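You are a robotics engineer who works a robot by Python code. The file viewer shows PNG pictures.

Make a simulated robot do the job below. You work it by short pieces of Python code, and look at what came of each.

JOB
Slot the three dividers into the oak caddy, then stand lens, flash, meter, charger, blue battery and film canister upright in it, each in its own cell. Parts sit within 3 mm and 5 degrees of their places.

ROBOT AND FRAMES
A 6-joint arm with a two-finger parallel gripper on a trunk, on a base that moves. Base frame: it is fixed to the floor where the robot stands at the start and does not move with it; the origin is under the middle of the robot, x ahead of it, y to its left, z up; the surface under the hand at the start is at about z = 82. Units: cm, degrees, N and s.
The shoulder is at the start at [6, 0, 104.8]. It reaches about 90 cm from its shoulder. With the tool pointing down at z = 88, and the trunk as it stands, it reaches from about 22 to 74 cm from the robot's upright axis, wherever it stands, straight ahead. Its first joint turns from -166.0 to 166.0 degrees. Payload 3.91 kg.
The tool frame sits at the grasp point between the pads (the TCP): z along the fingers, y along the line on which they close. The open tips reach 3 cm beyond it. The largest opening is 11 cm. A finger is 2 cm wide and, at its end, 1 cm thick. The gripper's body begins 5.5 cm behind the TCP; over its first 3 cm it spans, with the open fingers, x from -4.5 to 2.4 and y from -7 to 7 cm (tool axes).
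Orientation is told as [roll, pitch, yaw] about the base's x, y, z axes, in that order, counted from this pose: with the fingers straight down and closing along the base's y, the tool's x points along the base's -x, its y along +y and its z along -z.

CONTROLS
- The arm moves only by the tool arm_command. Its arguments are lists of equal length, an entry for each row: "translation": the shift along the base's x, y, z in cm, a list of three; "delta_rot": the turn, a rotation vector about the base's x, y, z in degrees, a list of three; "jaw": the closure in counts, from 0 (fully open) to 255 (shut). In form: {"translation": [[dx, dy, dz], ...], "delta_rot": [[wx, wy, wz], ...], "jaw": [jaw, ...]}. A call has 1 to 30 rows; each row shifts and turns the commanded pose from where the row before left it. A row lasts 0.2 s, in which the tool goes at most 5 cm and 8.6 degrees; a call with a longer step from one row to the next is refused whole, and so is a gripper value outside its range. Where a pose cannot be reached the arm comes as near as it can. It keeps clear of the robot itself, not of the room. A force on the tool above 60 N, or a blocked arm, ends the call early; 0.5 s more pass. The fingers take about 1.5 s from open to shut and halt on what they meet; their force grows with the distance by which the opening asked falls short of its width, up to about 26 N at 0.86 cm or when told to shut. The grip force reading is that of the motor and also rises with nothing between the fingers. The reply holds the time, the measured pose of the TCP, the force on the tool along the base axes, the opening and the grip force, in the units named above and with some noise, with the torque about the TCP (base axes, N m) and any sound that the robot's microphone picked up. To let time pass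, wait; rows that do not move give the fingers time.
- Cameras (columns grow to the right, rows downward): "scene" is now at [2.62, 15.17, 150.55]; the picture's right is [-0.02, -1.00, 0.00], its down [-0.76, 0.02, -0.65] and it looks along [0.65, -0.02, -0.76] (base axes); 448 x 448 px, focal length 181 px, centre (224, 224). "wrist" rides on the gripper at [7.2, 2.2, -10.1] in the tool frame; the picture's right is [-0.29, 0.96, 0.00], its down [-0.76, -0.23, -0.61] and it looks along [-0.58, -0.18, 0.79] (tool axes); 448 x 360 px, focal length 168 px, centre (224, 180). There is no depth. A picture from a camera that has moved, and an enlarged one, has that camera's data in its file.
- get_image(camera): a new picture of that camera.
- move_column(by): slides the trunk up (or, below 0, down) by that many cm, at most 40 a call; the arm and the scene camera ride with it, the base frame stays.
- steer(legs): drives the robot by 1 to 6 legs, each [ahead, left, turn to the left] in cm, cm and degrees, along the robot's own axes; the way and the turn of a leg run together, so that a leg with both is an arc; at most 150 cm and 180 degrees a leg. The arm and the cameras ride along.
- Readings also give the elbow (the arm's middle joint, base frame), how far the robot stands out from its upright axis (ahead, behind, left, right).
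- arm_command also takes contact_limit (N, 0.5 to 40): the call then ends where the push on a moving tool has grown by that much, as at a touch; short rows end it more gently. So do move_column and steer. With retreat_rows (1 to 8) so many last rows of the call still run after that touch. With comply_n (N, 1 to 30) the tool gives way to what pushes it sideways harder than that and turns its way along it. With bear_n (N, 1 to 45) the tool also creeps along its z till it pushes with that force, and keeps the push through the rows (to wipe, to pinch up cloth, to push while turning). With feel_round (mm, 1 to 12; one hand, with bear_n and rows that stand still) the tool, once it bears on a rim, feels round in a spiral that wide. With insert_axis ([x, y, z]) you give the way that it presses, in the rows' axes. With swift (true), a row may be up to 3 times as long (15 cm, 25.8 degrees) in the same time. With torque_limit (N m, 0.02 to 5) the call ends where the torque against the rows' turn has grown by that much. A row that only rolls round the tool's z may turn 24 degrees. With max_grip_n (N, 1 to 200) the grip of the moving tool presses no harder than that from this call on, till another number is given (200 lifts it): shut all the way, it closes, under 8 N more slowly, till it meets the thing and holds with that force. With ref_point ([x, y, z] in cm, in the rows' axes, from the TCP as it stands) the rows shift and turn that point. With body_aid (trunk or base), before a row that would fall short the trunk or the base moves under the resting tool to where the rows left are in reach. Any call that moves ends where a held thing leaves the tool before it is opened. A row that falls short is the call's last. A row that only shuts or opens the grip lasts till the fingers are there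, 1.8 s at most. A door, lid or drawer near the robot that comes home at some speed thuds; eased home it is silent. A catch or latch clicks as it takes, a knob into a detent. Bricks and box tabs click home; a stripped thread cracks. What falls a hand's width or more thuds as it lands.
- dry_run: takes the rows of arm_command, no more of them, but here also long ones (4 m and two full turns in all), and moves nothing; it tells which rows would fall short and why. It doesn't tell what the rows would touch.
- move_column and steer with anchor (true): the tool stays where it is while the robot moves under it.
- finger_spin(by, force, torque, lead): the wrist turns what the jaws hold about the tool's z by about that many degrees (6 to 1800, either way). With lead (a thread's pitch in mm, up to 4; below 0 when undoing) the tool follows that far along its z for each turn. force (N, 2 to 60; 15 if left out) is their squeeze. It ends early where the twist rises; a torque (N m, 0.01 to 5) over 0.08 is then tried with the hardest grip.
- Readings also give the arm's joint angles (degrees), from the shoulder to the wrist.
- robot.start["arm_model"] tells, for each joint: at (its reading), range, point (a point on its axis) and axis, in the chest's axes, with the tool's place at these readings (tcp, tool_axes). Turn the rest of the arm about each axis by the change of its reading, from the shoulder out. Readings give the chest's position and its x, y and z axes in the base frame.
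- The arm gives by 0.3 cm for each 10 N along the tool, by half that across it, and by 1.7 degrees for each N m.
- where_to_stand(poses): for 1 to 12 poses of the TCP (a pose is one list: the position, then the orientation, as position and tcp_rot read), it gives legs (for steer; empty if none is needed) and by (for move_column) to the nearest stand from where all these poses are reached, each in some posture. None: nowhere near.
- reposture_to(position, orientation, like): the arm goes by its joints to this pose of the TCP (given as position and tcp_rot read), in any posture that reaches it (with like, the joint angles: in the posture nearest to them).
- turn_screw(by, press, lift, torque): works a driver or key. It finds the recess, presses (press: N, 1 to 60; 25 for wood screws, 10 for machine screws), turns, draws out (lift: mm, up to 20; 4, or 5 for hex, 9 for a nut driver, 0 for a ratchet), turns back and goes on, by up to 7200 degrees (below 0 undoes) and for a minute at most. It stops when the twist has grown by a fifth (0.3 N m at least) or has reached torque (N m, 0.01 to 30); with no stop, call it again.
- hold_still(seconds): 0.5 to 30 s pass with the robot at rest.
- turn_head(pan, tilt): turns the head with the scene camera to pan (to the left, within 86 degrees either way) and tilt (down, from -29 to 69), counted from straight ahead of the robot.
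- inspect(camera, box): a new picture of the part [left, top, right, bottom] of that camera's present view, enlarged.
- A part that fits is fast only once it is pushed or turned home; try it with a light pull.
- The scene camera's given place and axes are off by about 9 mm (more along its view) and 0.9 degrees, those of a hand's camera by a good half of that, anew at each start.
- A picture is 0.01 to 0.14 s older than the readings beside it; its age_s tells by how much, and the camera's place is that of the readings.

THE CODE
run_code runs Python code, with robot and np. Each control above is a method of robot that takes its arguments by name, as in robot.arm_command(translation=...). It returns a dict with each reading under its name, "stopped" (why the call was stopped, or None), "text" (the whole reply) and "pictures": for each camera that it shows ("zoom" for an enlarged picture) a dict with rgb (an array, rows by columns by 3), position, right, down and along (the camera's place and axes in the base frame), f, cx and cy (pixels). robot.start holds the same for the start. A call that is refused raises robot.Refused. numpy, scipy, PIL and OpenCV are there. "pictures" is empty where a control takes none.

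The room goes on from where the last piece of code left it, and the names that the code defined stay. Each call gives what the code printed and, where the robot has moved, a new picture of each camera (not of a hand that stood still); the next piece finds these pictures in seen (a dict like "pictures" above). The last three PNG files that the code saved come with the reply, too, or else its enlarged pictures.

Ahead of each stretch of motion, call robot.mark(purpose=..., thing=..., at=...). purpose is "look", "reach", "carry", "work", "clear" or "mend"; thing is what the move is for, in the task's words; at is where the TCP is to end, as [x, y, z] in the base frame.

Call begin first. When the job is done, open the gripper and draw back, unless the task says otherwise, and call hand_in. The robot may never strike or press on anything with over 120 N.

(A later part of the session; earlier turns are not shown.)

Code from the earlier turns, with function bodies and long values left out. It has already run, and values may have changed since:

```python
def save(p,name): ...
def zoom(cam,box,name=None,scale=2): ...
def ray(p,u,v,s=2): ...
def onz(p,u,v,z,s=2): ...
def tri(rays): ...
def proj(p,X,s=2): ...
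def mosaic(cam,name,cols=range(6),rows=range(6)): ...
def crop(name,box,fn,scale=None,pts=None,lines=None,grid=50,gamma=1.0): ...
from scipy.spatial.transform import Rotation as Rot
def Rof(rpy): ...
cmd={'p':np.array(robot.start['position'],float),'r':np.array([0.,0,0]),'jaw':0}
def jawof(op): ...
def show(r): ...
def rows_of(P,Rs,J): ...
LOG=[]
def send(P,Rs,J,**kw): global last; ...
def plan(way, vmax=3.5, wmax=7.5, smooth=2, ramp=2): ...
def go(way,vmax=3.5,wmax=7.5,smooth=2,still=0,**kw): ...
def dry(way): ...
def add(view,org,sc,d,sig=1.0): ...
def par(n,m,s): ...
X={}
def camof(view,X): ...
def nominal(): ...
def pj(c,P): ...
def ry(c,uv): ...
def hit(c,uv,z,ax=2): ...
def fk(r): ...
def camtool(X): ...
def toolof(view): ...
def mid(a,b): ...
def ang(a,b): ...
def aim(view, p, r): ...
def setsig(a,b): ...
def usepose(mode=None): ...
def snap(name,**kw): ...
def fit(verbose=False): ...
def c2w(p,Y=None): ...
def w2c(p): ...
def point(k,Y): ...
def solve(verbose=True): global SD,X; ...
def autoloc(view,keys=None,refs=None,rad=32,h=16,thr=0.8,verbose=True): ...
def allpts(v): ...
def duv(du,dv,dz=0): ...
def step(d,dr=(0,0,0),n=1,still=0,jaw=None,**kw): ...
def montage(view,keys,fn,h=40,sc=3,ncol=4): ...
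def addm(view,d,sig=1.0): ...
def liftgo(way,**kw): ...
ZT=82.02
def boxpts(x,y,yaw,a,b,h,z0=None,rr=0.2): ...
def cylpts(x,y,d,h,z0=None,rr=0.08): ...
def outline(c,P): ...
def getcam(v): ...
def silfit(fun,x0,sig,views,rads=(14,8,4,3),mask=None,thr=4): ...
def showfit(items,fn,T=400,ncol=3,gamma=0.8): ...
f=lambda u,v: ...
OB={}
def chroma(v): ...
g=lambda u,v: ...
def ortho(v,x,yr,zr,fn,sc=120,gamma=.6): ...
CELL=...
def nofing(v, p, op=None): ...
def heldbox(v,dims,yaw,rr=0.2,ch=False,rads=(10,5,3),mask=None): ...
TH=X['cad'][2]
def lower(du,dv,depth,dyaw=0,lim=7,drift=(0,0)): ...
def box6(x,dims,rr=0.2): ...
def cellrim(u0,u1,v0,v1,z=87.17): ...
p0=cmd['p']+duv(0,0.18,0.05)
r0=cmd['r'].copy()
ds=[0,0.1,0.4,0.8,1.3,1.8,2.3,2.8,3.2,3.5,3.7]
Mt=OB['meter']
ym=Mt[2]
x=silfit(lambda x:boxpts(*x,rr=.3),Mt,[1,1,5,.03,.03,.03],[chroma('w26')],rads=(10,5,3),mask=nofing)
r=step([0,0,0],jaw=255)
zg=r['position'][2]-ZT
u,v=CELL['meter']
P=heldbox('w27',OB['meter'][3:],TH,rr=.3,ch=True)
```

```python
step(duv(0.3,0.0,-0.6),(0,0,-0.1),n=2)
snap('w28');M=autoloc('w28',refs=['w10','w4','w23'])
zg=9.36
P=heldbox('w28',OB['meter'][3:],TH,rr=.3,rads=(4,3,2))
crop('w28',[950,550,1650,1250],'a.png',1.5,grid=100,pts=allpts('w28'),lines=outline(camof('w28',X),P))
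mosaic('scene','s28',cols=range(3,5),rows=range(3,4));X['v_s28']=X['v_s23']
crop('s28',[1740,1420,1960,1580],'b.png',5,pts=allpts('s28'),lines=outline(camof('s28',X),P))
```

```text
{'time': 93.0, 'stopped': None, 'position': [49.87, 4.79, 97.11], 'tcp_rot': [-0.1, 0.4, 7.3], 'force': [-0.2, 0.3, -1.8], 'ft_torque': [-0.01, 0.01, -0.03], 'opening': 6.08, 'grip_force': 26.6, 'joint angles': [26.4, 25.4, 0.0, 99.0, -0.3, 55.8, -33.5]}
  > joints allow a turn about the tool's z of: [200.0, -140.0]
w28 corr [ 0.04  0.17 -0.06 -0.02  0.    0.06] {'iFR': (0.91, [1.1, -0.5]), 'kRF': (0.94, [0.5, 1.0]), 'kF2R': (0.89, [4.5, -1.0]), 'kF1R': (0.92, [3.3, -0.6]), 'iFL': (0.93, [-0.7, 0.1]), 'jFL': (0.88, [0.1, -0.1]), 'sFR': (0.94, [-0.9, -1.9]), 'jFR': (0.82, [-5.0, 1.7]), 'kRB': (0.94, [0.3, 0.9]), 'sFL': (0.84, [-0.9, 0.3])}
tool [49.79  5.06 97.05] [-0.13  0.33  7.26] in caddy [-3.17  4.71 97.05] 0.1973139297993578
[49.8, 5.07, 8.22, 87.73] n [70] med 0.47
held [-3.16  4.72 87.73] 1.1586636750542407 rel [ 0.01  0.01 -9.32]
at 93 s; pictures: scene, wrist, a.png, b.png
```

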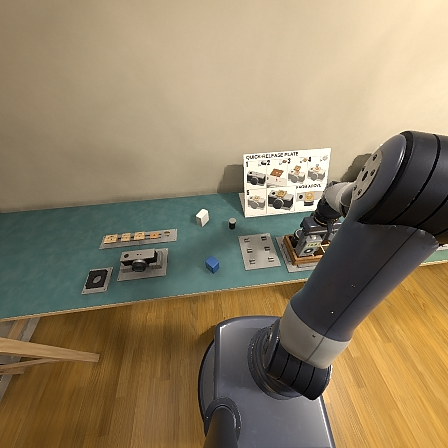

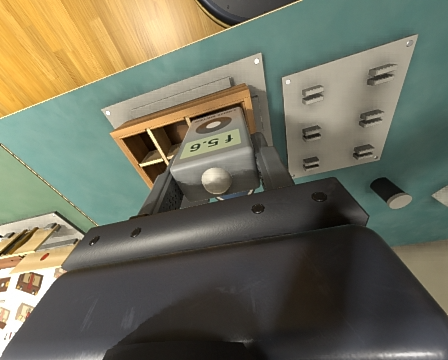

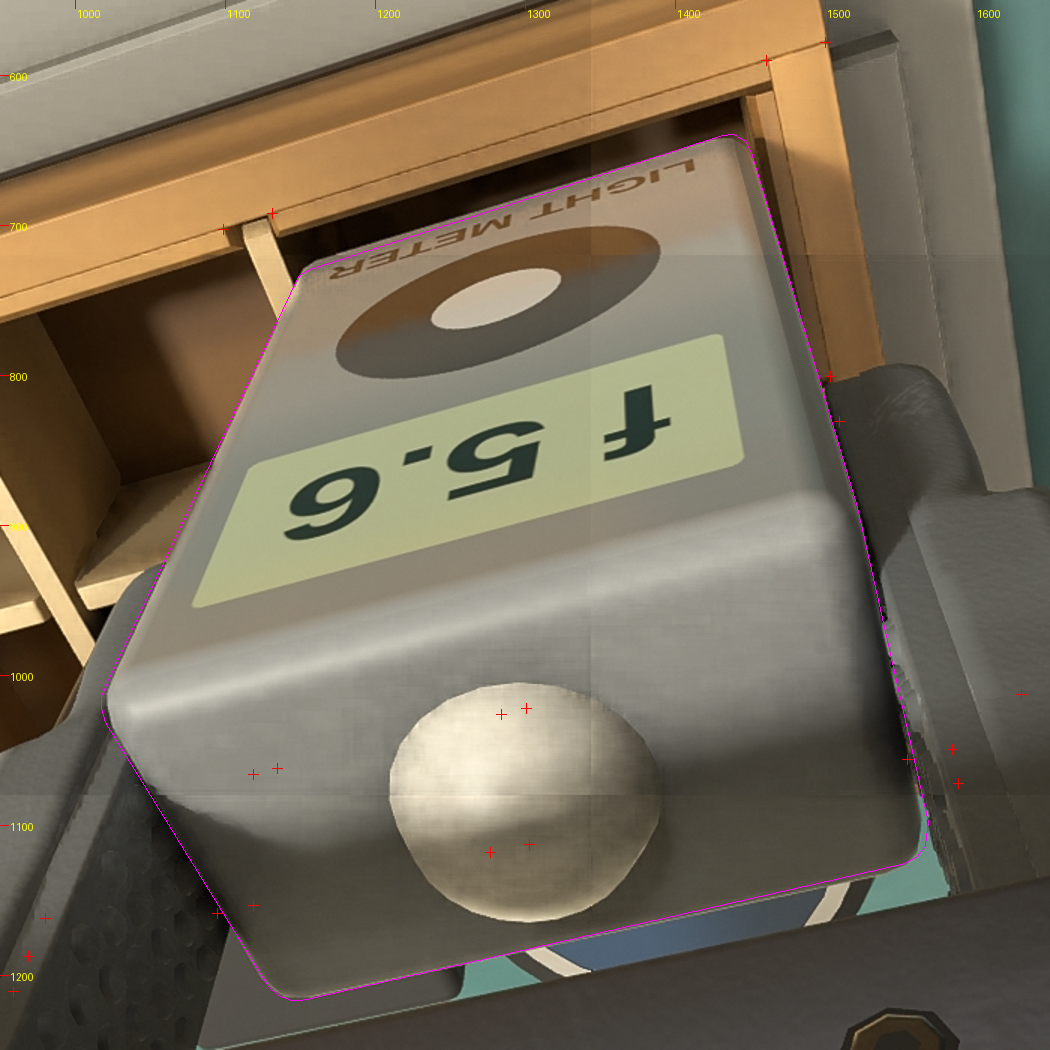

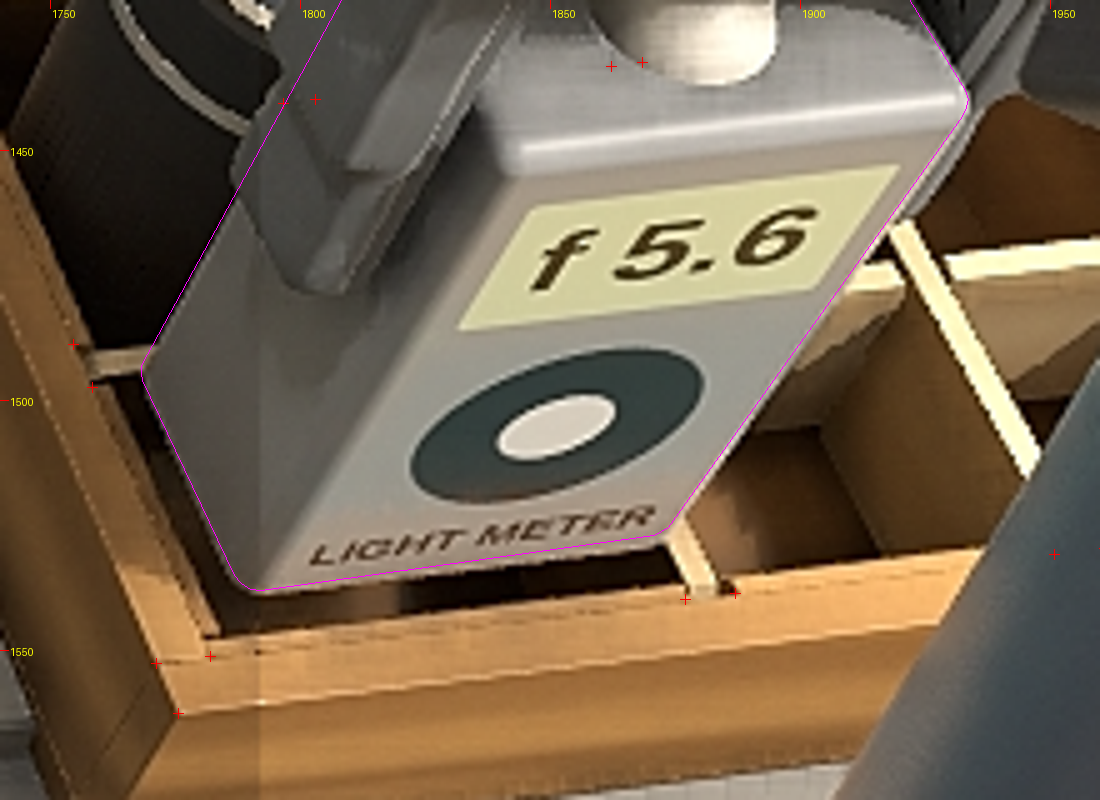

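```python
def lower(du,dv,depth,dyaw=0,lim=7,drift=(0,0)):
    p0=cmd['p']+duv(du,dv,0);r0=cmd['r']+[0,0,dyaw]
    ds=[0.2,0.55]+list(np.linspace(1.0,depth-0.55,max(2,int(np.ceil((depth-1.55)/0.5))+1)))+[depth-0.22,depth]
    P=[p0+[0,0,-d]+duv(*drift)*np.clip((d-1.2)/(depth-1.75),0,1) for d in ds]
    r=send(P,[r0]*len(P),[cmd['jaw']]*len(P),contact_limit=lim);cmd['r']=r0
    if r['stopped']:
        P=np.array(P);z=r['position'][2];cmd['p']=np.array([np.interp(-z,-P[:,2],P[:,0]),np.interp(-z,-P[:,2],P[:,1]),z])
    return r
r=lower(0,-0.03,4.3)
snap('w29');M=autoloc('w29',refs=['w10','w4','w23'])
mosaic('scene','s29',cols=range(3,5),rows=range(2,4));X['v_s29']=X['v_s23']
crop('s29',[1640,1250,2080,1650],'b.png',2.4)
print([(np.round(np.array(b['position'])-a['p'],2).tolist()) for a,b in LOG])
```

```text
{'time': 95.9, 'stopped': "stopped in row 11: the force on the tool changed by as much as was asked; the commanded pose now lies on the row's line, as far along as the tool got", 'position': [49.85, 4.85, 92.97], 'tcp_rot': [-0.1, 0.4, 7.3], 'force': [0.2, 0.4, -2.0], 'ft_torque': [0.01, 0.02, 0.01], 'opening': 6.08, 'grip_force': 25.8, 'joint angles': [26.5, 30.0, 0.0, 100.9, -0.3, 49.3, -33.5]}
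  > joints allow a turn about the tool's z of: [200.0, -140.0]
  > stopped in row 11: the force on the tool changed by as much as was asked; the commanded pose now lies on the row's line, as far along as the tool got
w29 corr [ 0.12  0.1   0.02 -0.07 -0.01  0.04] {'cFR': (0.86, [0.7, 0.7]), 'iFR': (0.91, [-0.4, -0.4]), 'kRF': (0.92, [1.9, 1.8]), 'kF2R': (0.96, [0.7, -0.3]), 'kF1R': (0.96, [0.4, -0.2]), 'iFL': (0.9, [-0.9, 0.5]), 'jFL': (0.86, [0.6, -0.3]), 'sFR': (0.9, [-2.4, -2.6]), 'kRB': (0.9, [-1.0, 0.6]), 'sFL': (0.88, [-0.3, -0.2])}
tool [49.88  4.98 93.02] [-0.16  0.34  7.27] in caddy [-3.1   4.62 93.02] 0.2068466664381674
[[-0.15, -0.12, -0.04], [0.09, -0.01, -0.06], [-0.18, 0.0, 0.08], [-0.12, 0.11, 0.11], [-0.06, 0.08, 0.07], [-0.2, 0.1, 0.1], [-0.1, 0.1, 0.0], [-0.06, -0.06, -0.05], [-0.07, -0.06, 0.16], [-0.03, -0.04, 0.14], [0.03, 0.05, -0.22], [-0.0, 0.02, 0.03], [-0.14, 0.09, -0.04], [-0.14, 0.02, -0.19], [-0.13, -0.07, -0.04], [-0.25, 0.01, 0.07], [-0.07, 0.03, 0.17], [-0.16, 0.0, 0.03], [-0.12, 0.07, 0.07], [-0.23, 0.05, -0.08], [-0.15, -0.03, -0.06], [-0.06, -0.06, 0.36], [-0.01, 0.0, 0.28], [-0.11, -0.03, -0.06], [-0.0, 0.01, 0.05], [-0.05, 0.02, 0.07], [0.05, 0.03, 0.05], [-0.08, -0.04, 0.21], [0.03, 0.11, 0.13], [-0.09, 0.13, -0.05], [-0.18, 0.06, 0.14], [-0.39, 0.11, 0.1], [-0.4, 0.13, 0.11], [-0.17, -0.03, 0.04], [-0.42, -0.1, 3.66], [-0.24, 0.04, 0.13], [-0.24, 0.07, 0.13], [-0.23, -0.03, 0.23], [-0.17, 0.04, 0.23], [-0.23, -0.14, 0.12], [-0.23, -0.11, 0.14], [-0.52, -0.19, 0.17], [-0.3, -0.14, 0.29], [-0.32, -0.05, 0.45]]
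at 96 s; pictures: scene, wrist, b.png
```

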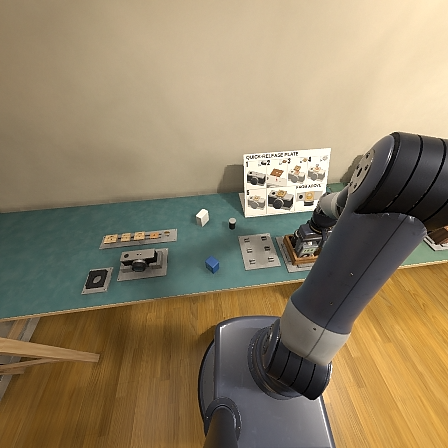

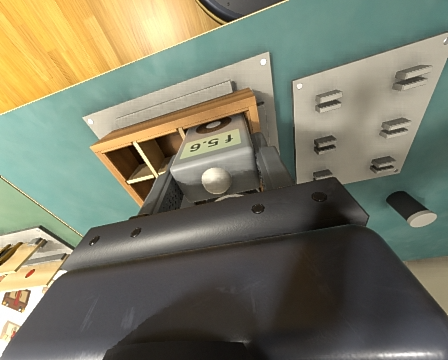

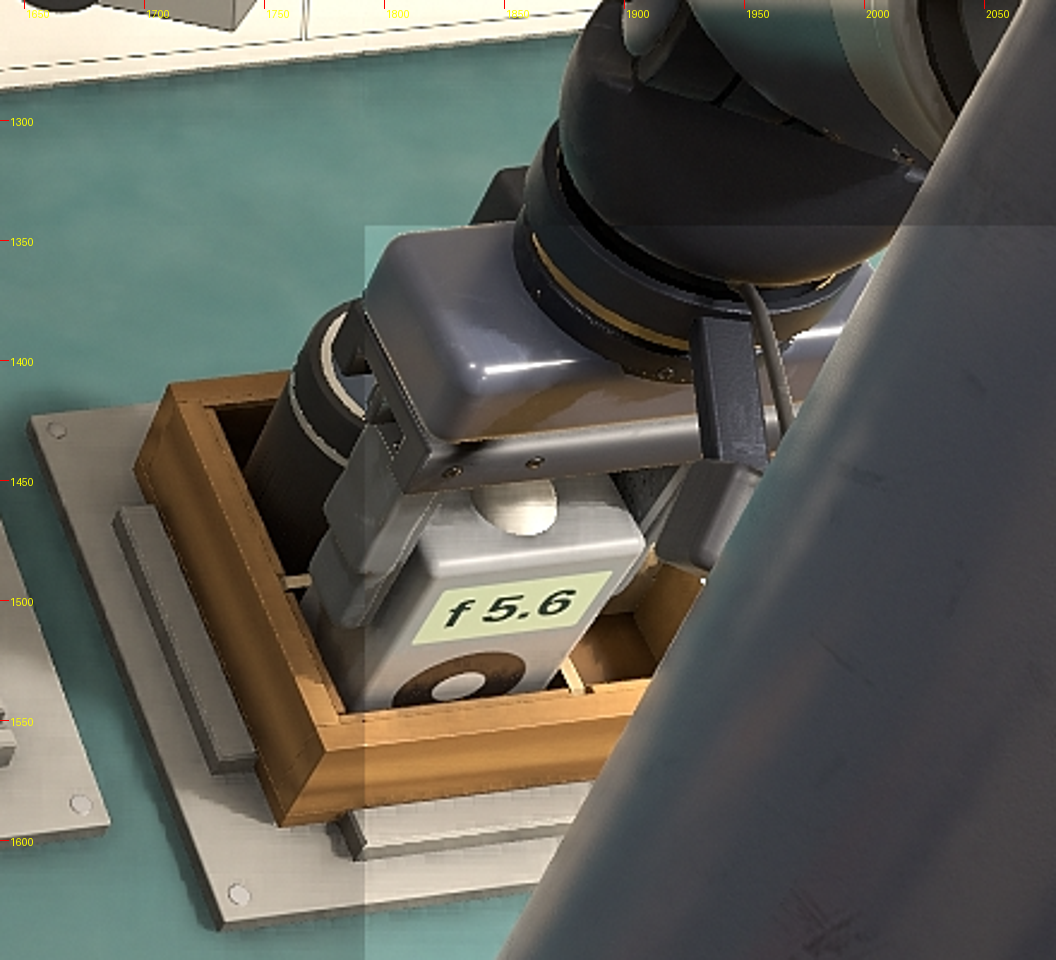

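```python
cmd['p']=cmd['p']+[-0.22,0.03,0]
p=cmd['p']+duv(-0.06,0,-0.12)
robot.mark(purpose='clear',thing='meter',at=(p+[0,0,6]).tolist())
send([p,p],[cmd['r']]*2,[255,jawof(8.2)])
C=OB['charger'];yc=C[2]+180
robot.mark(purpose='reach',thing='charger',at=[C[0],C[1],89.3])
go([(np.r_[cmd['p'][:2],99.8],cmd['r'].copy(),None),([55,15,99.8],20,None),([C[0],C[1],96],yc,None),([C[0],C[1],93],yc,None)],vmax=3.5)
snap('w30');tp,tr=toolof('w30');print(tp,tr)
x=silfit(lambda x:boxpts(*x),C,[1,1,5,.03,.03,.03],[chroma('w30')],rads=(12,5,3),mask=nofing)
showfit([('w30',boxpts(*x))],'a.png',T=700)
print(aim('w30',[x[0],x[1],89.3],x[2]+180),cmd)
mosaic('scene','s30',cols=range(2,5),rows=range(2,4));X['v_s30']=X['v_s23']
crop('s30',[1640,1250,2080,1650],'b.png',2.4,pts=allpts('s30'))
```

```text
{'time': 96.5, 'stopped': None, 'position': [49.8, 4.79, 92.94], 'tcp_rot': [-0.1, 0.4, 7.3], 'force': [0.5, 0.3, 0.1], 'ft_torque': [0.03, -0.02, 0.01], 'opening': 8.16, 'grip_force': 0.1, 'joint angles': [26.5, 30.0, 0.0, 101.1, -0.3, 49.1, -33.5]}
  > joints allow a turn about the tool's z of: [200.0, -140.0]
{'time': 101.3, 'stopped': None, 'position': [70.95, 47.44, 93.14], 'tcp_rot': [0.1, 0.4, 58.1], 'force': [-0.4, 0.6, -0.2], 'ft_torque': [0.01, 0.02, -0.04], 'opening': 8.16, 'grip_force': 0.0, 'joint angles': [-24.1, 59.4, 0.0, 46.9, -0.1, 74.0, -33.9]}
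  > joints allow a turn about the tool's z of: [200.0, -130.0]
[70.9  47.36 93.12] [ 0.09  0.34 58.05]
[70.91, 47.43, -122.28, 3.22, 5.64, 6.61] n [100] med 0.17
(array([70.99, 47.54, 89.18]), array([-0.09, -0.34, 57.46])) {'p': array([70.97, 47.47, 93.  ]), 'r': array([ 0.  ,  0.  , 57.79]), 'jaw': 65}
at 101 s; pictures: scene, wrist, a.png, b.png
```

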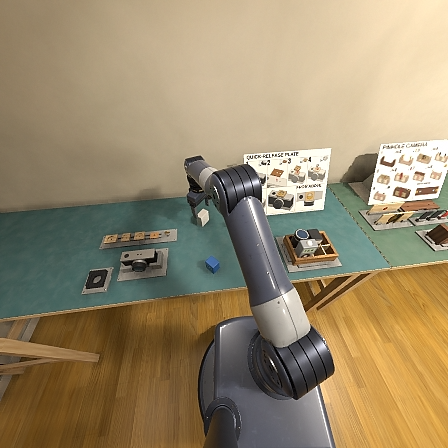

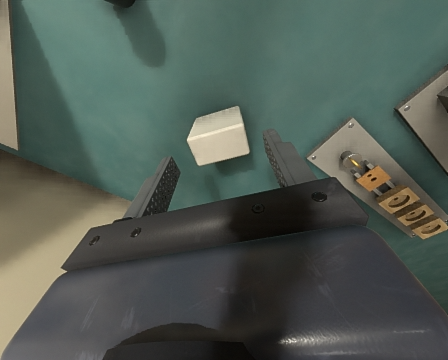

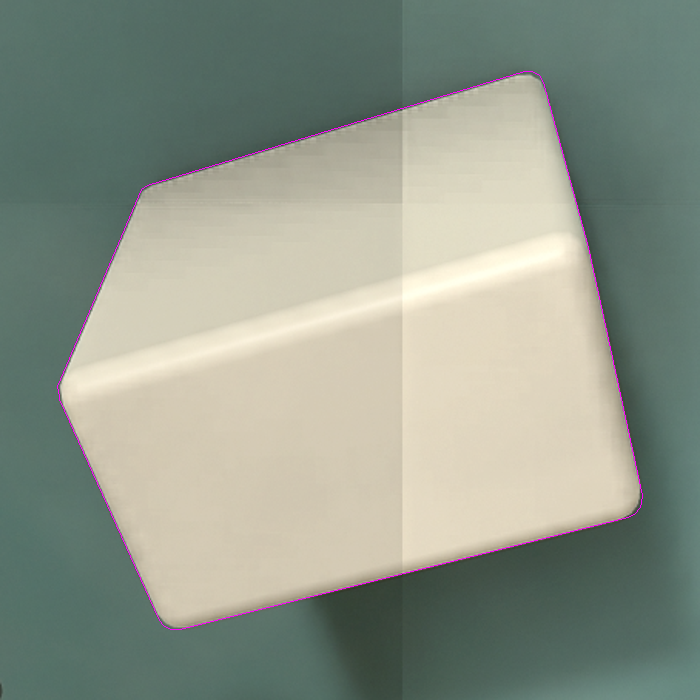

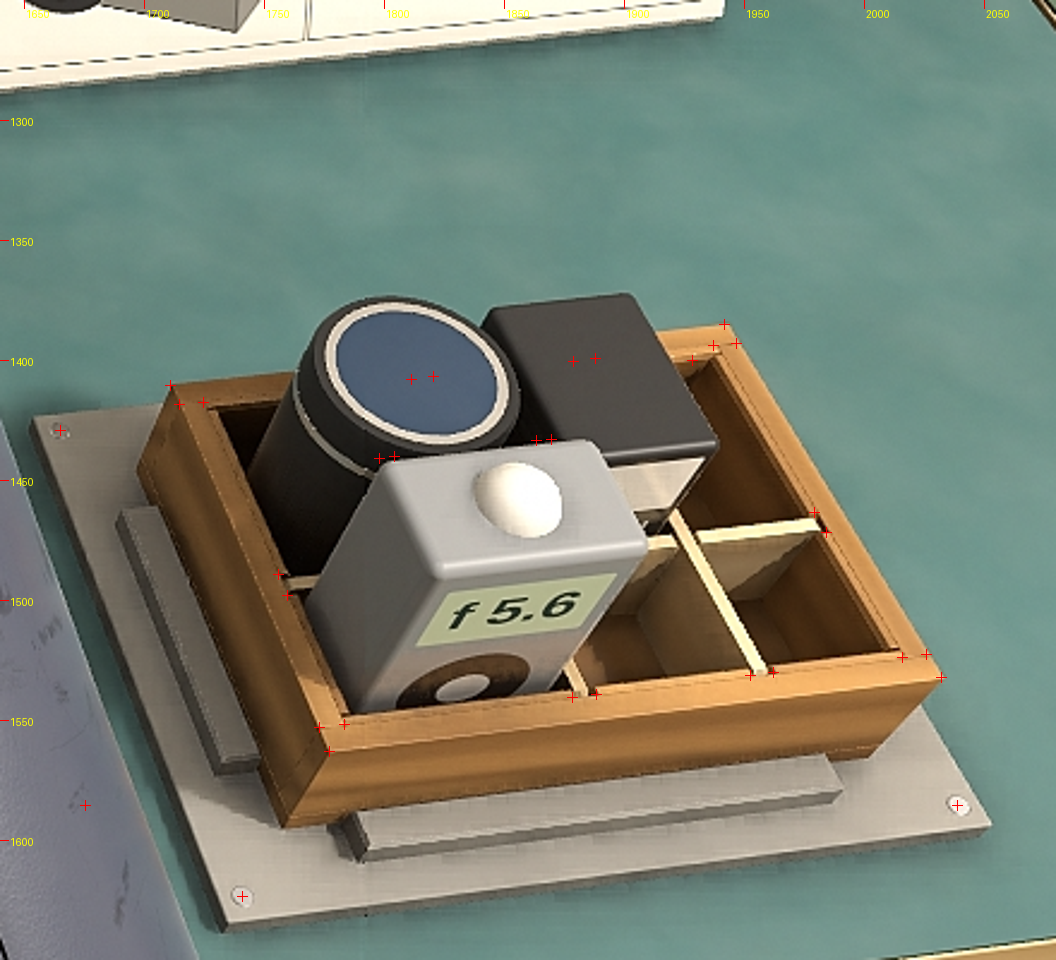

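```python
OB['charger']=x.copy()
go([([70.98,47.5,89.2],[0,-0.1,57.6],None)],vmax=2)
r=step([0,0,0],jaw=255)
assert 5.3<r['opening']<5.9
zg=r['position'][2]-ZT;print(zg)
u,v=CELL['charger']
robot.mark(purpose='carry',thing='charger',at=c2w([u,v,83.45+zg]).tolist())
way=[(np.r_[cmd['p'][:2],95],cmd['r'].copy(),None),([62,29,102],75,None),(c2w([u+.1,v-.1,102.3]),TH+90,None),(c2w([u+.1,v-.1,87.8+zg]),TH+90,None)]
dry([(w[0],w[1]) for w in way])
liftgo(way,vmax=3.5)
snap('w31');M=autoloc('w31',refs=['w10','w4','w23'])
P=heldbox('w31',OB['charger'][3:],TH+90)
crop('w31',[400,0,2100,1300],'a.png',0.7,grid=100,pts=allpts('w31'),lines=outline(camof('w31',X),P))
```

```text
{'time': 102.5, 'stopped': None, 'position': [70.92, 47.53, 89.26], 'tcp_rot': [-0.3, 0.2, 57.7], 'force': [-0.1, -0.4, -0.2], 'ft_torque': [0.03, 0.01, -0.01], 'opening': 8.16, 'grip_force': 0.0, 'joint angles': [-24.3, 62.3, 0.0, 48.2, -0.4, 69.5, -33.2]}
  > joints allow a turn about the tool's z of: [200.0, -130.0]
{'time': 103.7, 'stopped': None, 'position': [70.92, 47.51, 89.31], 'tcp_rot': [-0.1, 0.2, 57.6], 'force': [-0.4, -0.7, 0.3], 'ft_torque': [0.01, -0.02, -0.01], 'opening': 5.62, 'grip_force': 25.9, 'joint angles': [-24.2, 62.3, 0.0, 48.1, -0.2, 69.6, -33.4]}
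  > mean force: [-0.09, 0.06, 0.0]
  > joints allow a turn about the tool's z of: [200.0, -130.0]
7.290000000000006
every row is in reach
{'time': 109.3, 'stopped': None, 'position': [56.64, -5.01, 95.06], 'tcp_rot': [0.1, 0.1, 97.1], 'force': [-0.4, -0.5, -0.7], 'ft_torque': [-0.02, -0.03, 0.01], 'opening': 5.62, 'grip_force': 26.1, 'joint angles': [33.3, 40.8, 0.0, 77.7, -0.2, 61.3, -130.3]}
  > joints allow a turn about the tool's z of: [300.0, -40.0]
w31 corr [-0.04  0.05  0.05 -0.03  0.08 -0.02] {'iFR': (0.97, [-0.8, 0.9]), 'iBR': (0.89, [0.3, 2.5]), 'sBR': (0.87, [-0.2, -1.0]), 'sFR': (0.93, [1.1, -0.8]), 'kF1R': (0.87, [-0.0, 0.1])}
tool [56.56 -4.94 95.07] [ 0.21  0.17 97.07] in caddy [ 2.32 -6.05 95.07] 90.01118541879254
[56.53, -4.99, 96.98, 87.68] n [79] med 0.17
held [ 2.28 -6.1  87.68] 89.91856606426148 rel [-0.04 -0.05 -7.39]
at 109 s; pictures: scene, wrist, a.png
```

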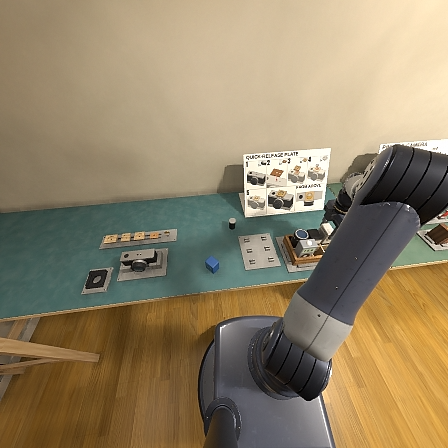

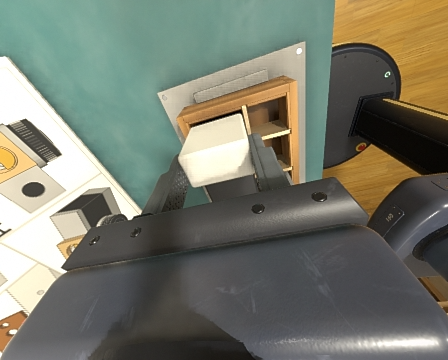

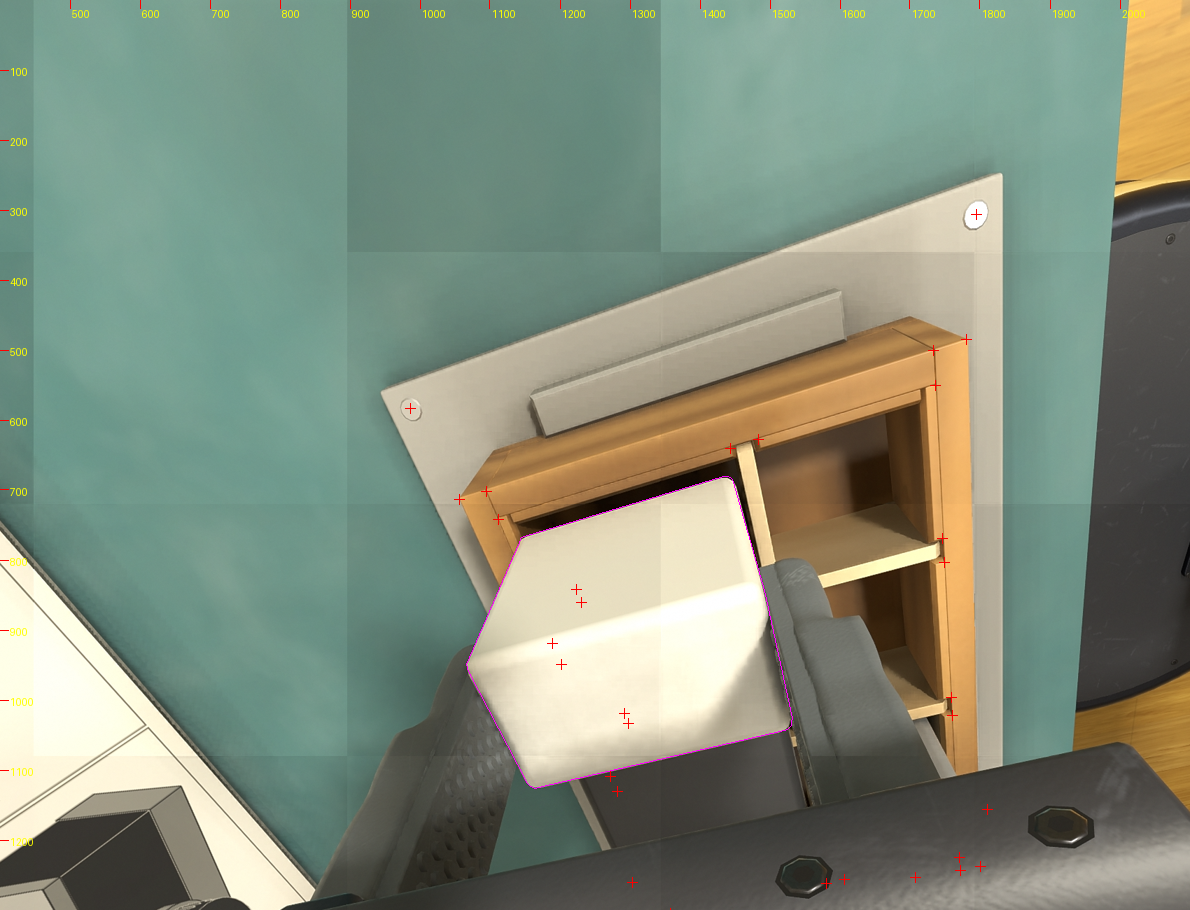

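```python
r=lower(-0.02,0.04,4.25,drift=(0.16,0))
snap('w32');M=autoloc('w32',refs=['w10','w4','w23'])
P=heldbox('w32',OB['charger'][3:],TH+90,rads=(5,3),mask=lambda v,p:nofing(v,p) and p[1]>800)
crop('w32',[600,100,2100,1300],'a.png',0.7,grid=100,pts=allpts('w32'),lines=outline(camof('w32',X),P))
```

```text
{'time': 111.9, 'stopped': None, 'position': [56.68, -5.08, 91.12], 'tcp_rot': [0.2, 0.1, 97.1], 'force': [-2.4, -0.5, -1.0], 'ft_torque': [-0.01, 0.09, -0.05], 'opening': 5.62, 'grip_force': 25.8, 'joint angles': [33.2, 44.7, 0.0, 79.0, -0.3, 56.3, -130.1]}
  > joints allow a turn about the tool's z of: [300.0, -40.0]
w32 corr [ 0.03  0.14  0.02 -0.02  0.04  0.04] {'iFR': (0.95, [-0.7, -0.0]), 'kRF': (0.83, [-4.8, 1.9]), 'iBR': (0.86, [0.4, 0.1]), 'sFR': (0.95, [0.9, -0.8])}
tool [56.62 -4.95 91.09] [ 0.31  0.11 97.14] in caddy [ 2.38 -6.07 91.09] 90.07423952337975
[56.52, -5.08, 96.89, 83.79] n [40] med 0.21
held [ 2.26 -6.19 83.79] 89.8236039071067 rel [-0.11 -0.12 -7.3 ]
at 112 s; pictures: scene, wrist, a.png
```

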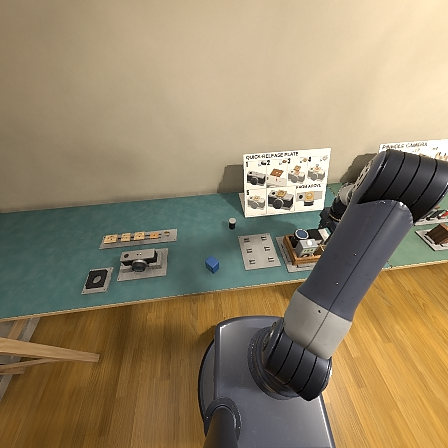

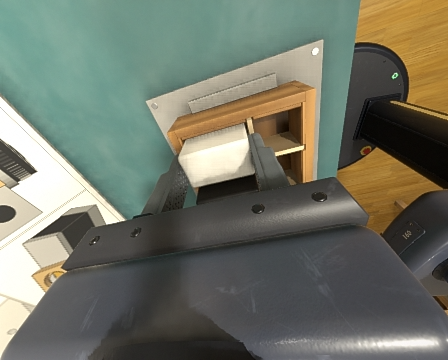

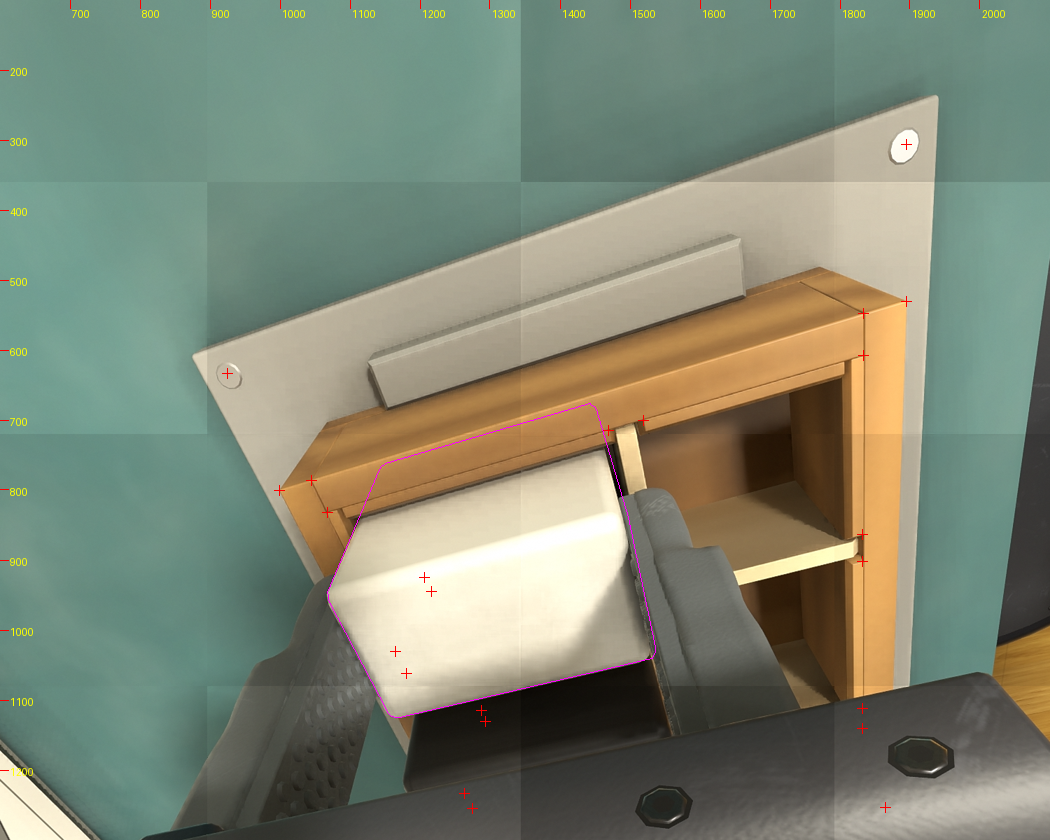

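```python
r0=cmd['r'].copy();pp=cmd['p']+duv(0.0,0.05,-0.28)
r=step(duv(0.0,0.05,-0.28),contact_limit=7);cmd['r']=r0
if r['stopped']: cmd['p'][:2]=pp[:2]
robot.mark(purpose='clear',thing='charger',at=(cmd['p']+[0,0,8]).tolist())
step([0,0,0],jaw=jawof(7.2))
B=OB['battery'];yb=B[2]+180
robot.mark(purpose='reach',thing='blue battery',at=[B[0],B[1],89.5])
go([(np.r_[cmd['p'][:2],100.3],cmd['r'].copy(),None),([52,14,100.3],78,None),([B[0],B[1],95],yb,jawof(6.2)),([B[0],B[1],92],yb,None)],vmax=3.5)
snap('w33');tp,tr=toolof('w33');print(tp,tr)
x=silfit(lambda x:boxpts(*x),B,[1,1,5,.03,.03,.03],[chroma('w33')],rads=(12,5,3),mask=nofing)
showfit([('w33',boxpts(*x))],'a.png',T=700)
print(aim('w33',[x[0],x[1],ZT+x[5]+1.95],x[2]+180),cmd)
mosaic('scene','s33',cols=range(2,5),rows=range(2,4));X['v_s33']=X['v_s23']
crop('s33',[1640,1250,2080,1650],'b.png',2.4,pts=allpts('s33'))
```

```text
{'time': 112.4, 'stopped': None, 'position': [56.64, -4.95, 90.98], 'tcp_rot': [0.1, 0.1, 97.0], 'force': [-3.7, -1.5, 2.5], 'ft_torque': [0.0, 0.09, -0.06], 'opening': 5.62, 'grip_force': 25.4, 'joint angles': [33.2, 44.9, 0.0, 79.2, -0.3, 55.9, -130.0]}
  > joints allow a turn about the tool's z of: [300.0, -40.0]
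{'time': 112.9, 'stopped': None, 'position': [56.82, -5.05, 90.71], 'tcp_rot': [0.2, 0.1, 97.0], 'force': [0.5, -0.4, -0.3], 'ft_torque': [0.01, 0.0, 0.02], 'opening': 7.2, 'grip_force': 0.0, 'joint angles': [33.1, 45.1, 0.0, 79.1, -0.3, 55.8, -130.0]}
  > mean force: [-1.48, 0.04, 1.3]
  > joints allow a turn about the tool's z of: [300.0, -40.0]
{'time': 117.5, 'stopped': None, 'position': [46.1, 42.01, 92.21], 'tcp_rot': [-0.1, 0.1, 48.0], 'force': [0.7, 0.3, -0.1], 'ft_torque': [0.01, 0.02, -0.03], 'opening': 6.33, 'grip_force': 0.1, 'joint angles': [-32.2, 28.5, 0.0, 105.8, -0.1, 45.8, -15.8]}
  > joints allow a turn about the tool's z of: [180.0, -150.0]
[46.05 41.97 92.15] [-0.1   0.13 48.01]
[45.87, 41.76, -132.4, 4.39, 3.61, 5.57] n [87] med 0.24
(array([45.81, 41.64, 89.39]), array([ 0.1 , -0.13, 47.61])) {'p': array([45.99, 41.86, 92.  ]), 'r': array([ 0.  ,  0.  , 48.02]), 'jaw': 111}
at 118 s; pictures: scene, wrist, a.png, b.png
```

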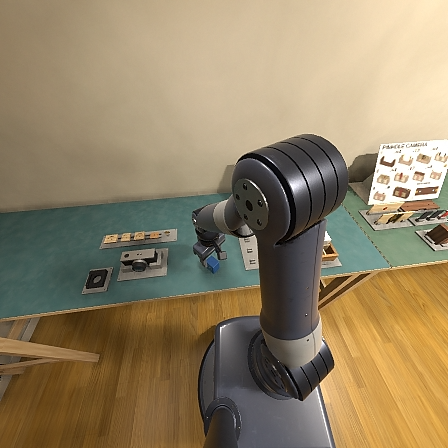

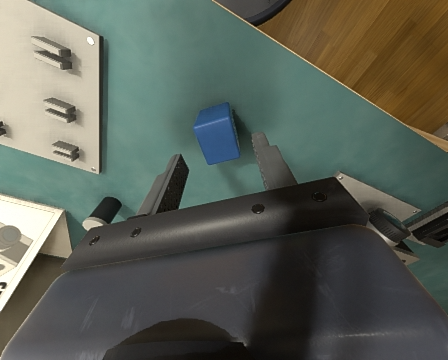

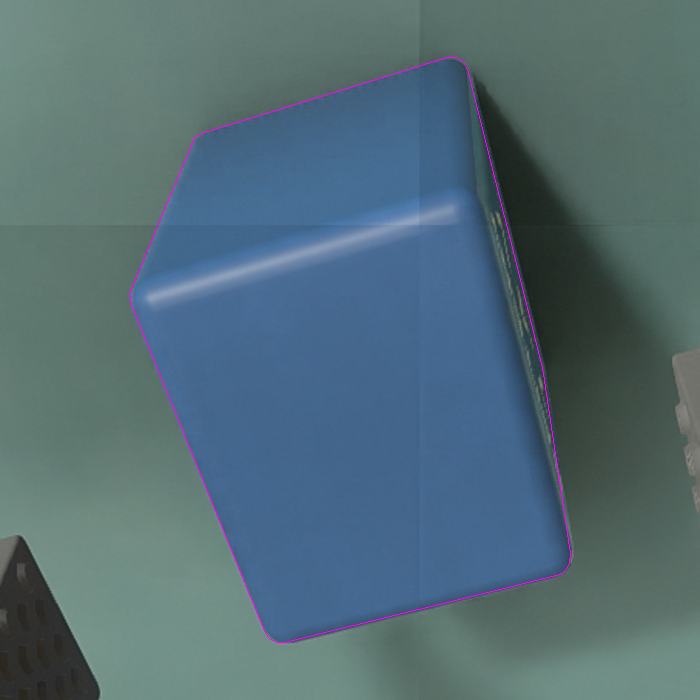

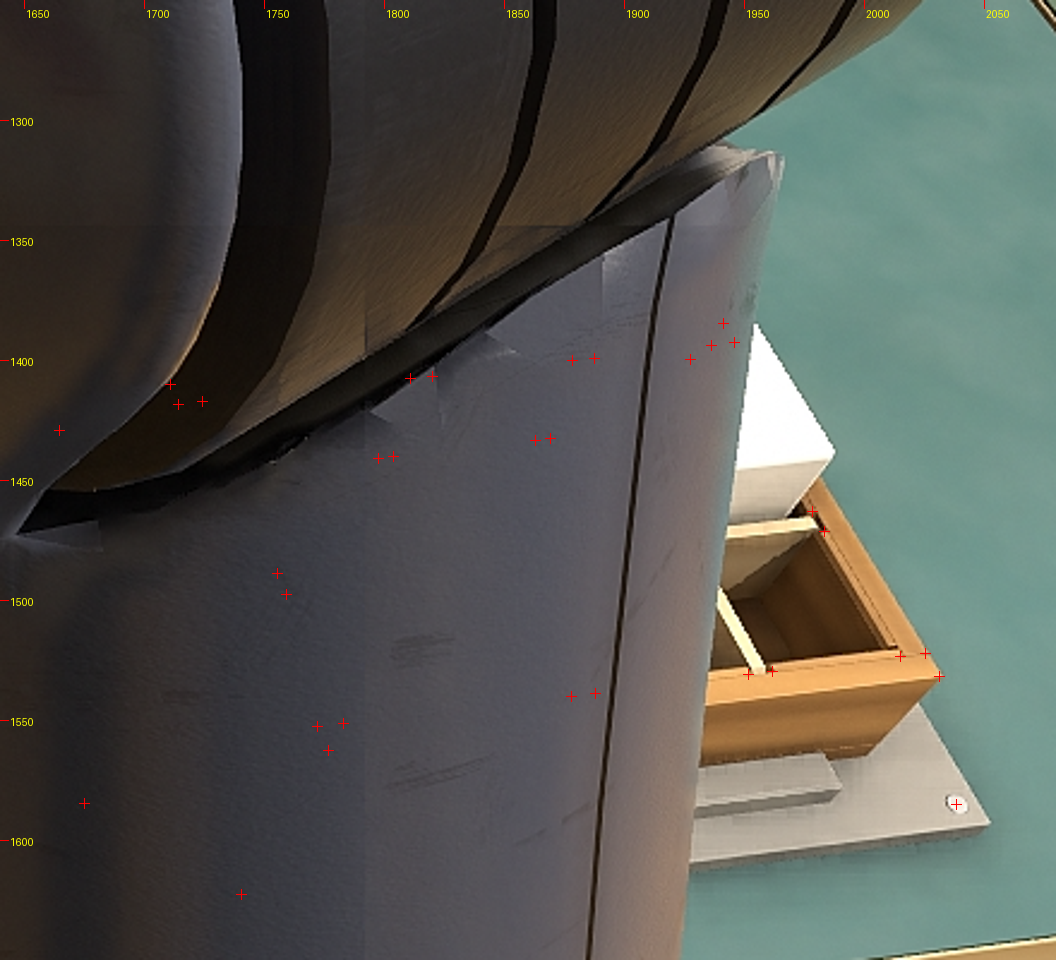

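```python
OB['battery']=x.copy()
go([([45.85,41.69,89.37],[0,0,47.7],None)],vmax=1.5)
r=step([0,0,0],jaw=255)
assert 3.3<r['opening']<3.9
zg=r['position'][2]-ZT;print(zg)
snap('w34',cols=range(2,4));tp,tr=toolof('w34')
x=silfit(lambda x:boxpts(*x[:3],*OB['battery'][3:],z0=x[3]),[tp[0],tp[1],tr[2]-180,ZT],[1,1,2,.03],[chroma('w34')],rads=(10,5,3),mask=nofing)
HB=(Rof(tr).T@(np.array([x[0],x[1],x[3]])-tp),Rof(tr).T@Rot.from_euler('z',x[2],degrees=True).as_matrix());print(HB[0],tr)
showfit([('w34',boxpts(*x[:3],*OB['battery'][3:],z0=x[3]))],'a.png',T=600)
u,v=CELL['battery'];tilt=4.5;ut=-3.27-zg*np.sin(np.radians(tilt))
robot.mark(purpose='carry',thing='blue battery',at=c2w([ut,v,83.55+zg]).tolist())
RT=[-tilt,0,TH+90]
way=[(np.r_[cmd['p'][:2],95],cmd['r'].copy(),None),([48,20,103.8],[-2,0,75],None),(c2w([ut,v-.1,103.8]),RT,None),(c2w([ut,v-.1,88.1+zg]),RT,None)]
dry([(w[0],w[1]) for w in way])
liftgo(way,vmax=3.3)
snap('w35');M=autoloc('w35',refs=['w10','w4','w23'])
def heldpose(v,H=None):
    H=H or HB;tp,tr=toolof(v);R=Rof(tr);return tp+R@H[0],R@H[1]
b,Rb=heldpose('w35');print('bottom',w2c(b),'up',w2c(b+Rb[:,2])-w2c(b))
P=boxpts(0,0,0,*OB['battery'][3:],z0=0)@Rb.T+b
crop('w35',[400,0,2000,1300],'b.png',0.75,grid=100,pts=allpts('w35'),lines=outline(camof('w35',X),P))
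mosaic('scene','s35',cols=range(3,5),rows=range(2,4));X['v_s35']=X['v_s23']
crop('s35',[1640,1250,2080,1650],'c.png',2.4,pts=allpts('s35'),lines=outline(camof('s35',X),P))
```

```text
{'time': 119.5, 'stopped': None, 'position': [45.94, 41.9, 89.51], 'tcp_rot': [-0.2, 0.1, 47.5], 'force': [0.6, 0.7, -0.7], 'ft_torque': [-0.02, -0.01, -0.01], 'opening': 6.33, 'grip_force': 0.1, 'joint angles': [-32.1, 31.8, 0.0, 107.1, -0.1, 41.2, -15.4]}
  > joints allow a turn about the tool's z of: [180.0, -150.0]
{'time': 120.7, 'stopped': None, 'position': [45.98, 41.93, 89.53], 'tcp_rot': [-0.1, 0.3, 47.6], 'force': [-0.8, -1.2, 2.4], 'ft_torque': [0.01, 0.0, -0.02], 'opening': 3.66, 'grip_force': 24.8, 'joint angles': [-32.2, 31.9, 0.0, 106.9, -0.3, 41.4, -15.3]}
  > mean force: [-0.16, -0.27, 0.58]
  > joints allow a turn about the tool's z of: [180.0, -150.0]
7.510000000000005
[45.84, 41.8, -132.36, 82.04] n [62] med 0.36
[0.06 0.04 7.54] [-0.15  0.24 47.63]
every row is in reach
{'time': 126.0, 'stopped': None, 'position': [50.04, -1.18, 95.92], 'tcp_rot': [-4.4, 0.1, 97.3], 'force': [1.1, -0.8, -1.7], 'ft_torque': [-0.01, -0.01, -0.03], 'opening': 3.66, 'grip_force': 25.8, 'joint angles': [35.4, 29.0, 0.0, 96.2, 3.8, 51.5, -134.8]}
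  > joints allow a turn about the tool's z of: [300.0, -30.0]
w35 corr [-0.08  0.13  0.   -0.01  0.12  0.02] {'jFR': (0.88, [-0.3, 0.6]), 'iFR': (0.95, [-0.3, 0.2]), 'iBR': (0.96, [0.3, -0.0]), 'sFR': (0.94, [0.6, -2.4])}
tool [49.87 -1.05 95.91] [-4.35  0.06 97.23] in caddy [-3.85 -1.37 95.91] 90.16896624045502
bottom [-3.32 -1.44 88.38] up [-0.07 -0.    1.  ]
at 126 s; pictures: scene, wrist, a.png, b.png, c.png
```

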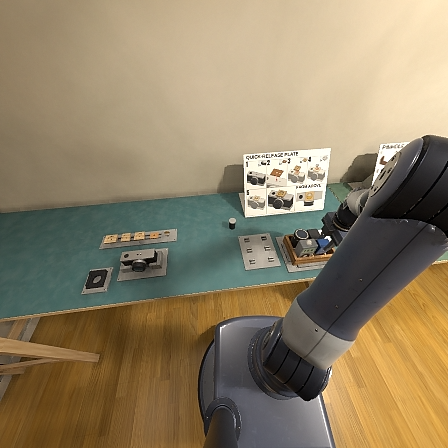

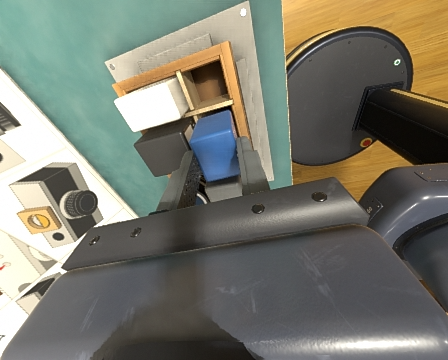

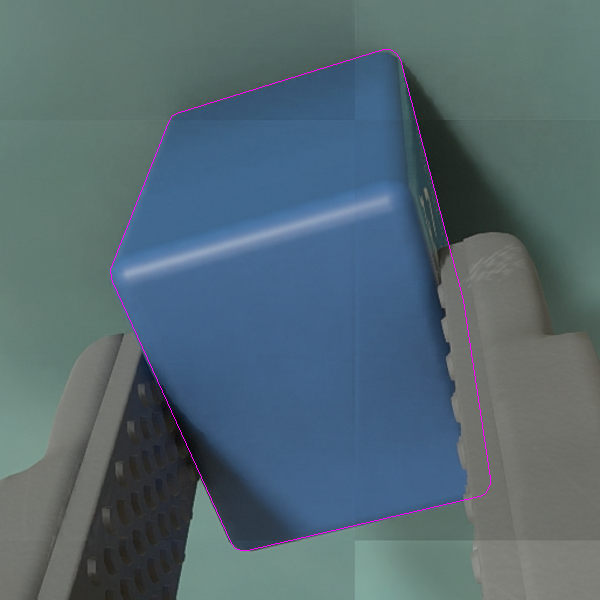

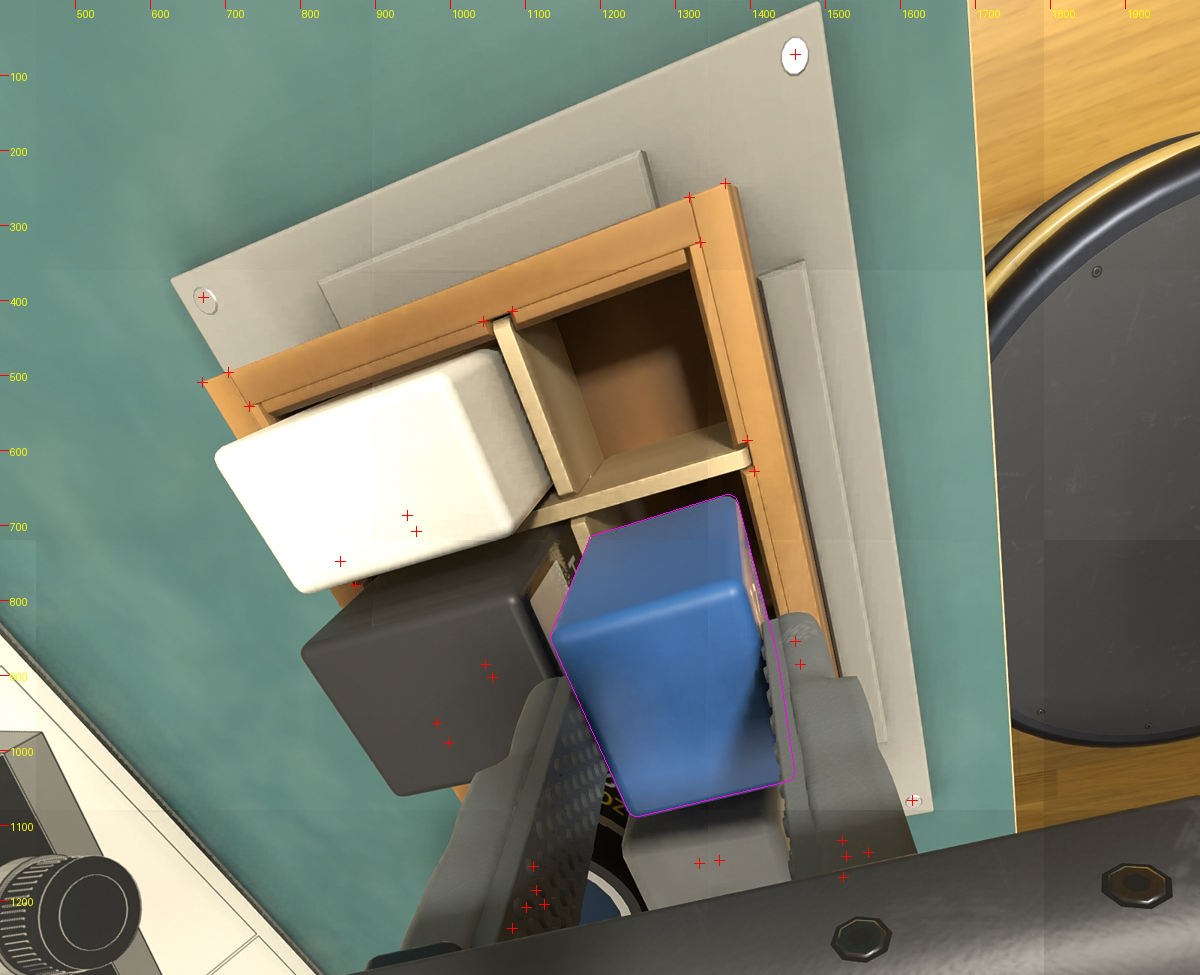

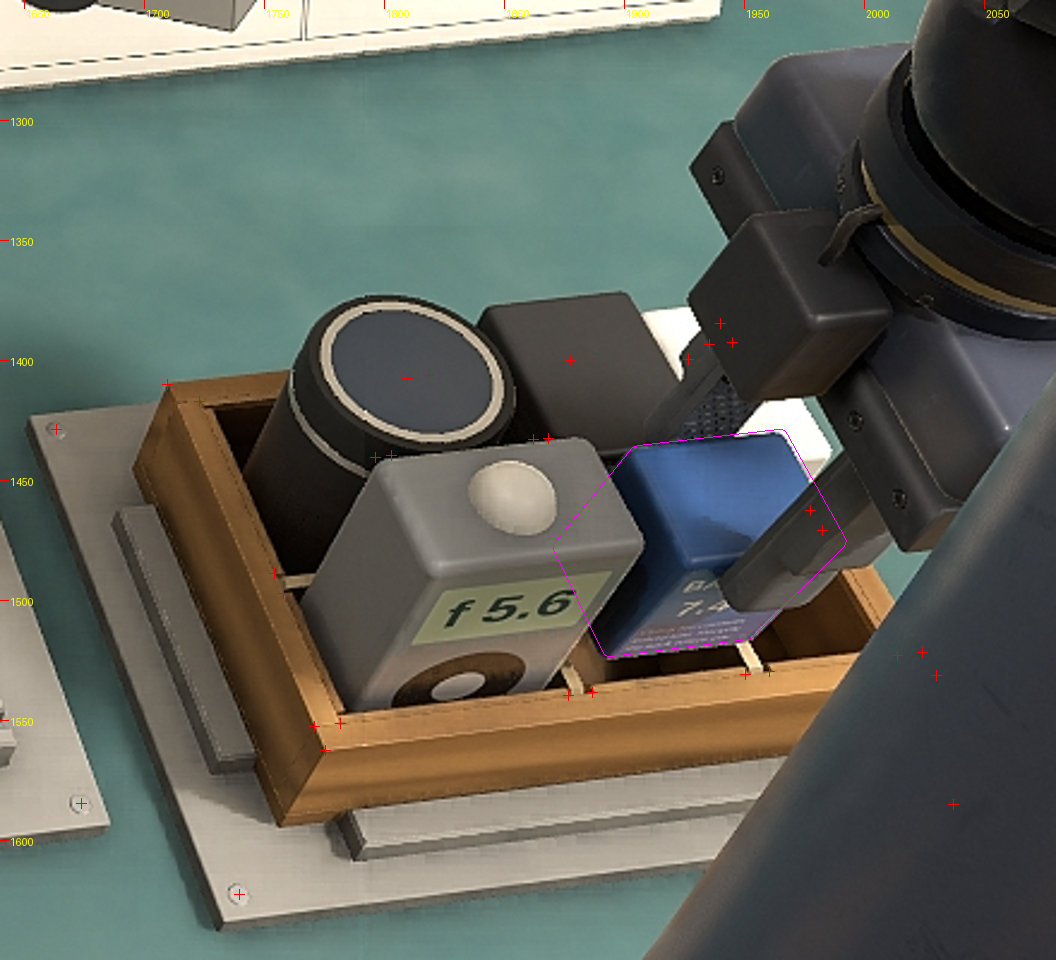

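```python
montage('w35',['cFR','jFR','iFR','kRF','kRB','cBR','jBR','iBR','kF2R','kF2L','sFR','sFL'],'a.png')
```

```text
at 126 s; pictures: a.png
```

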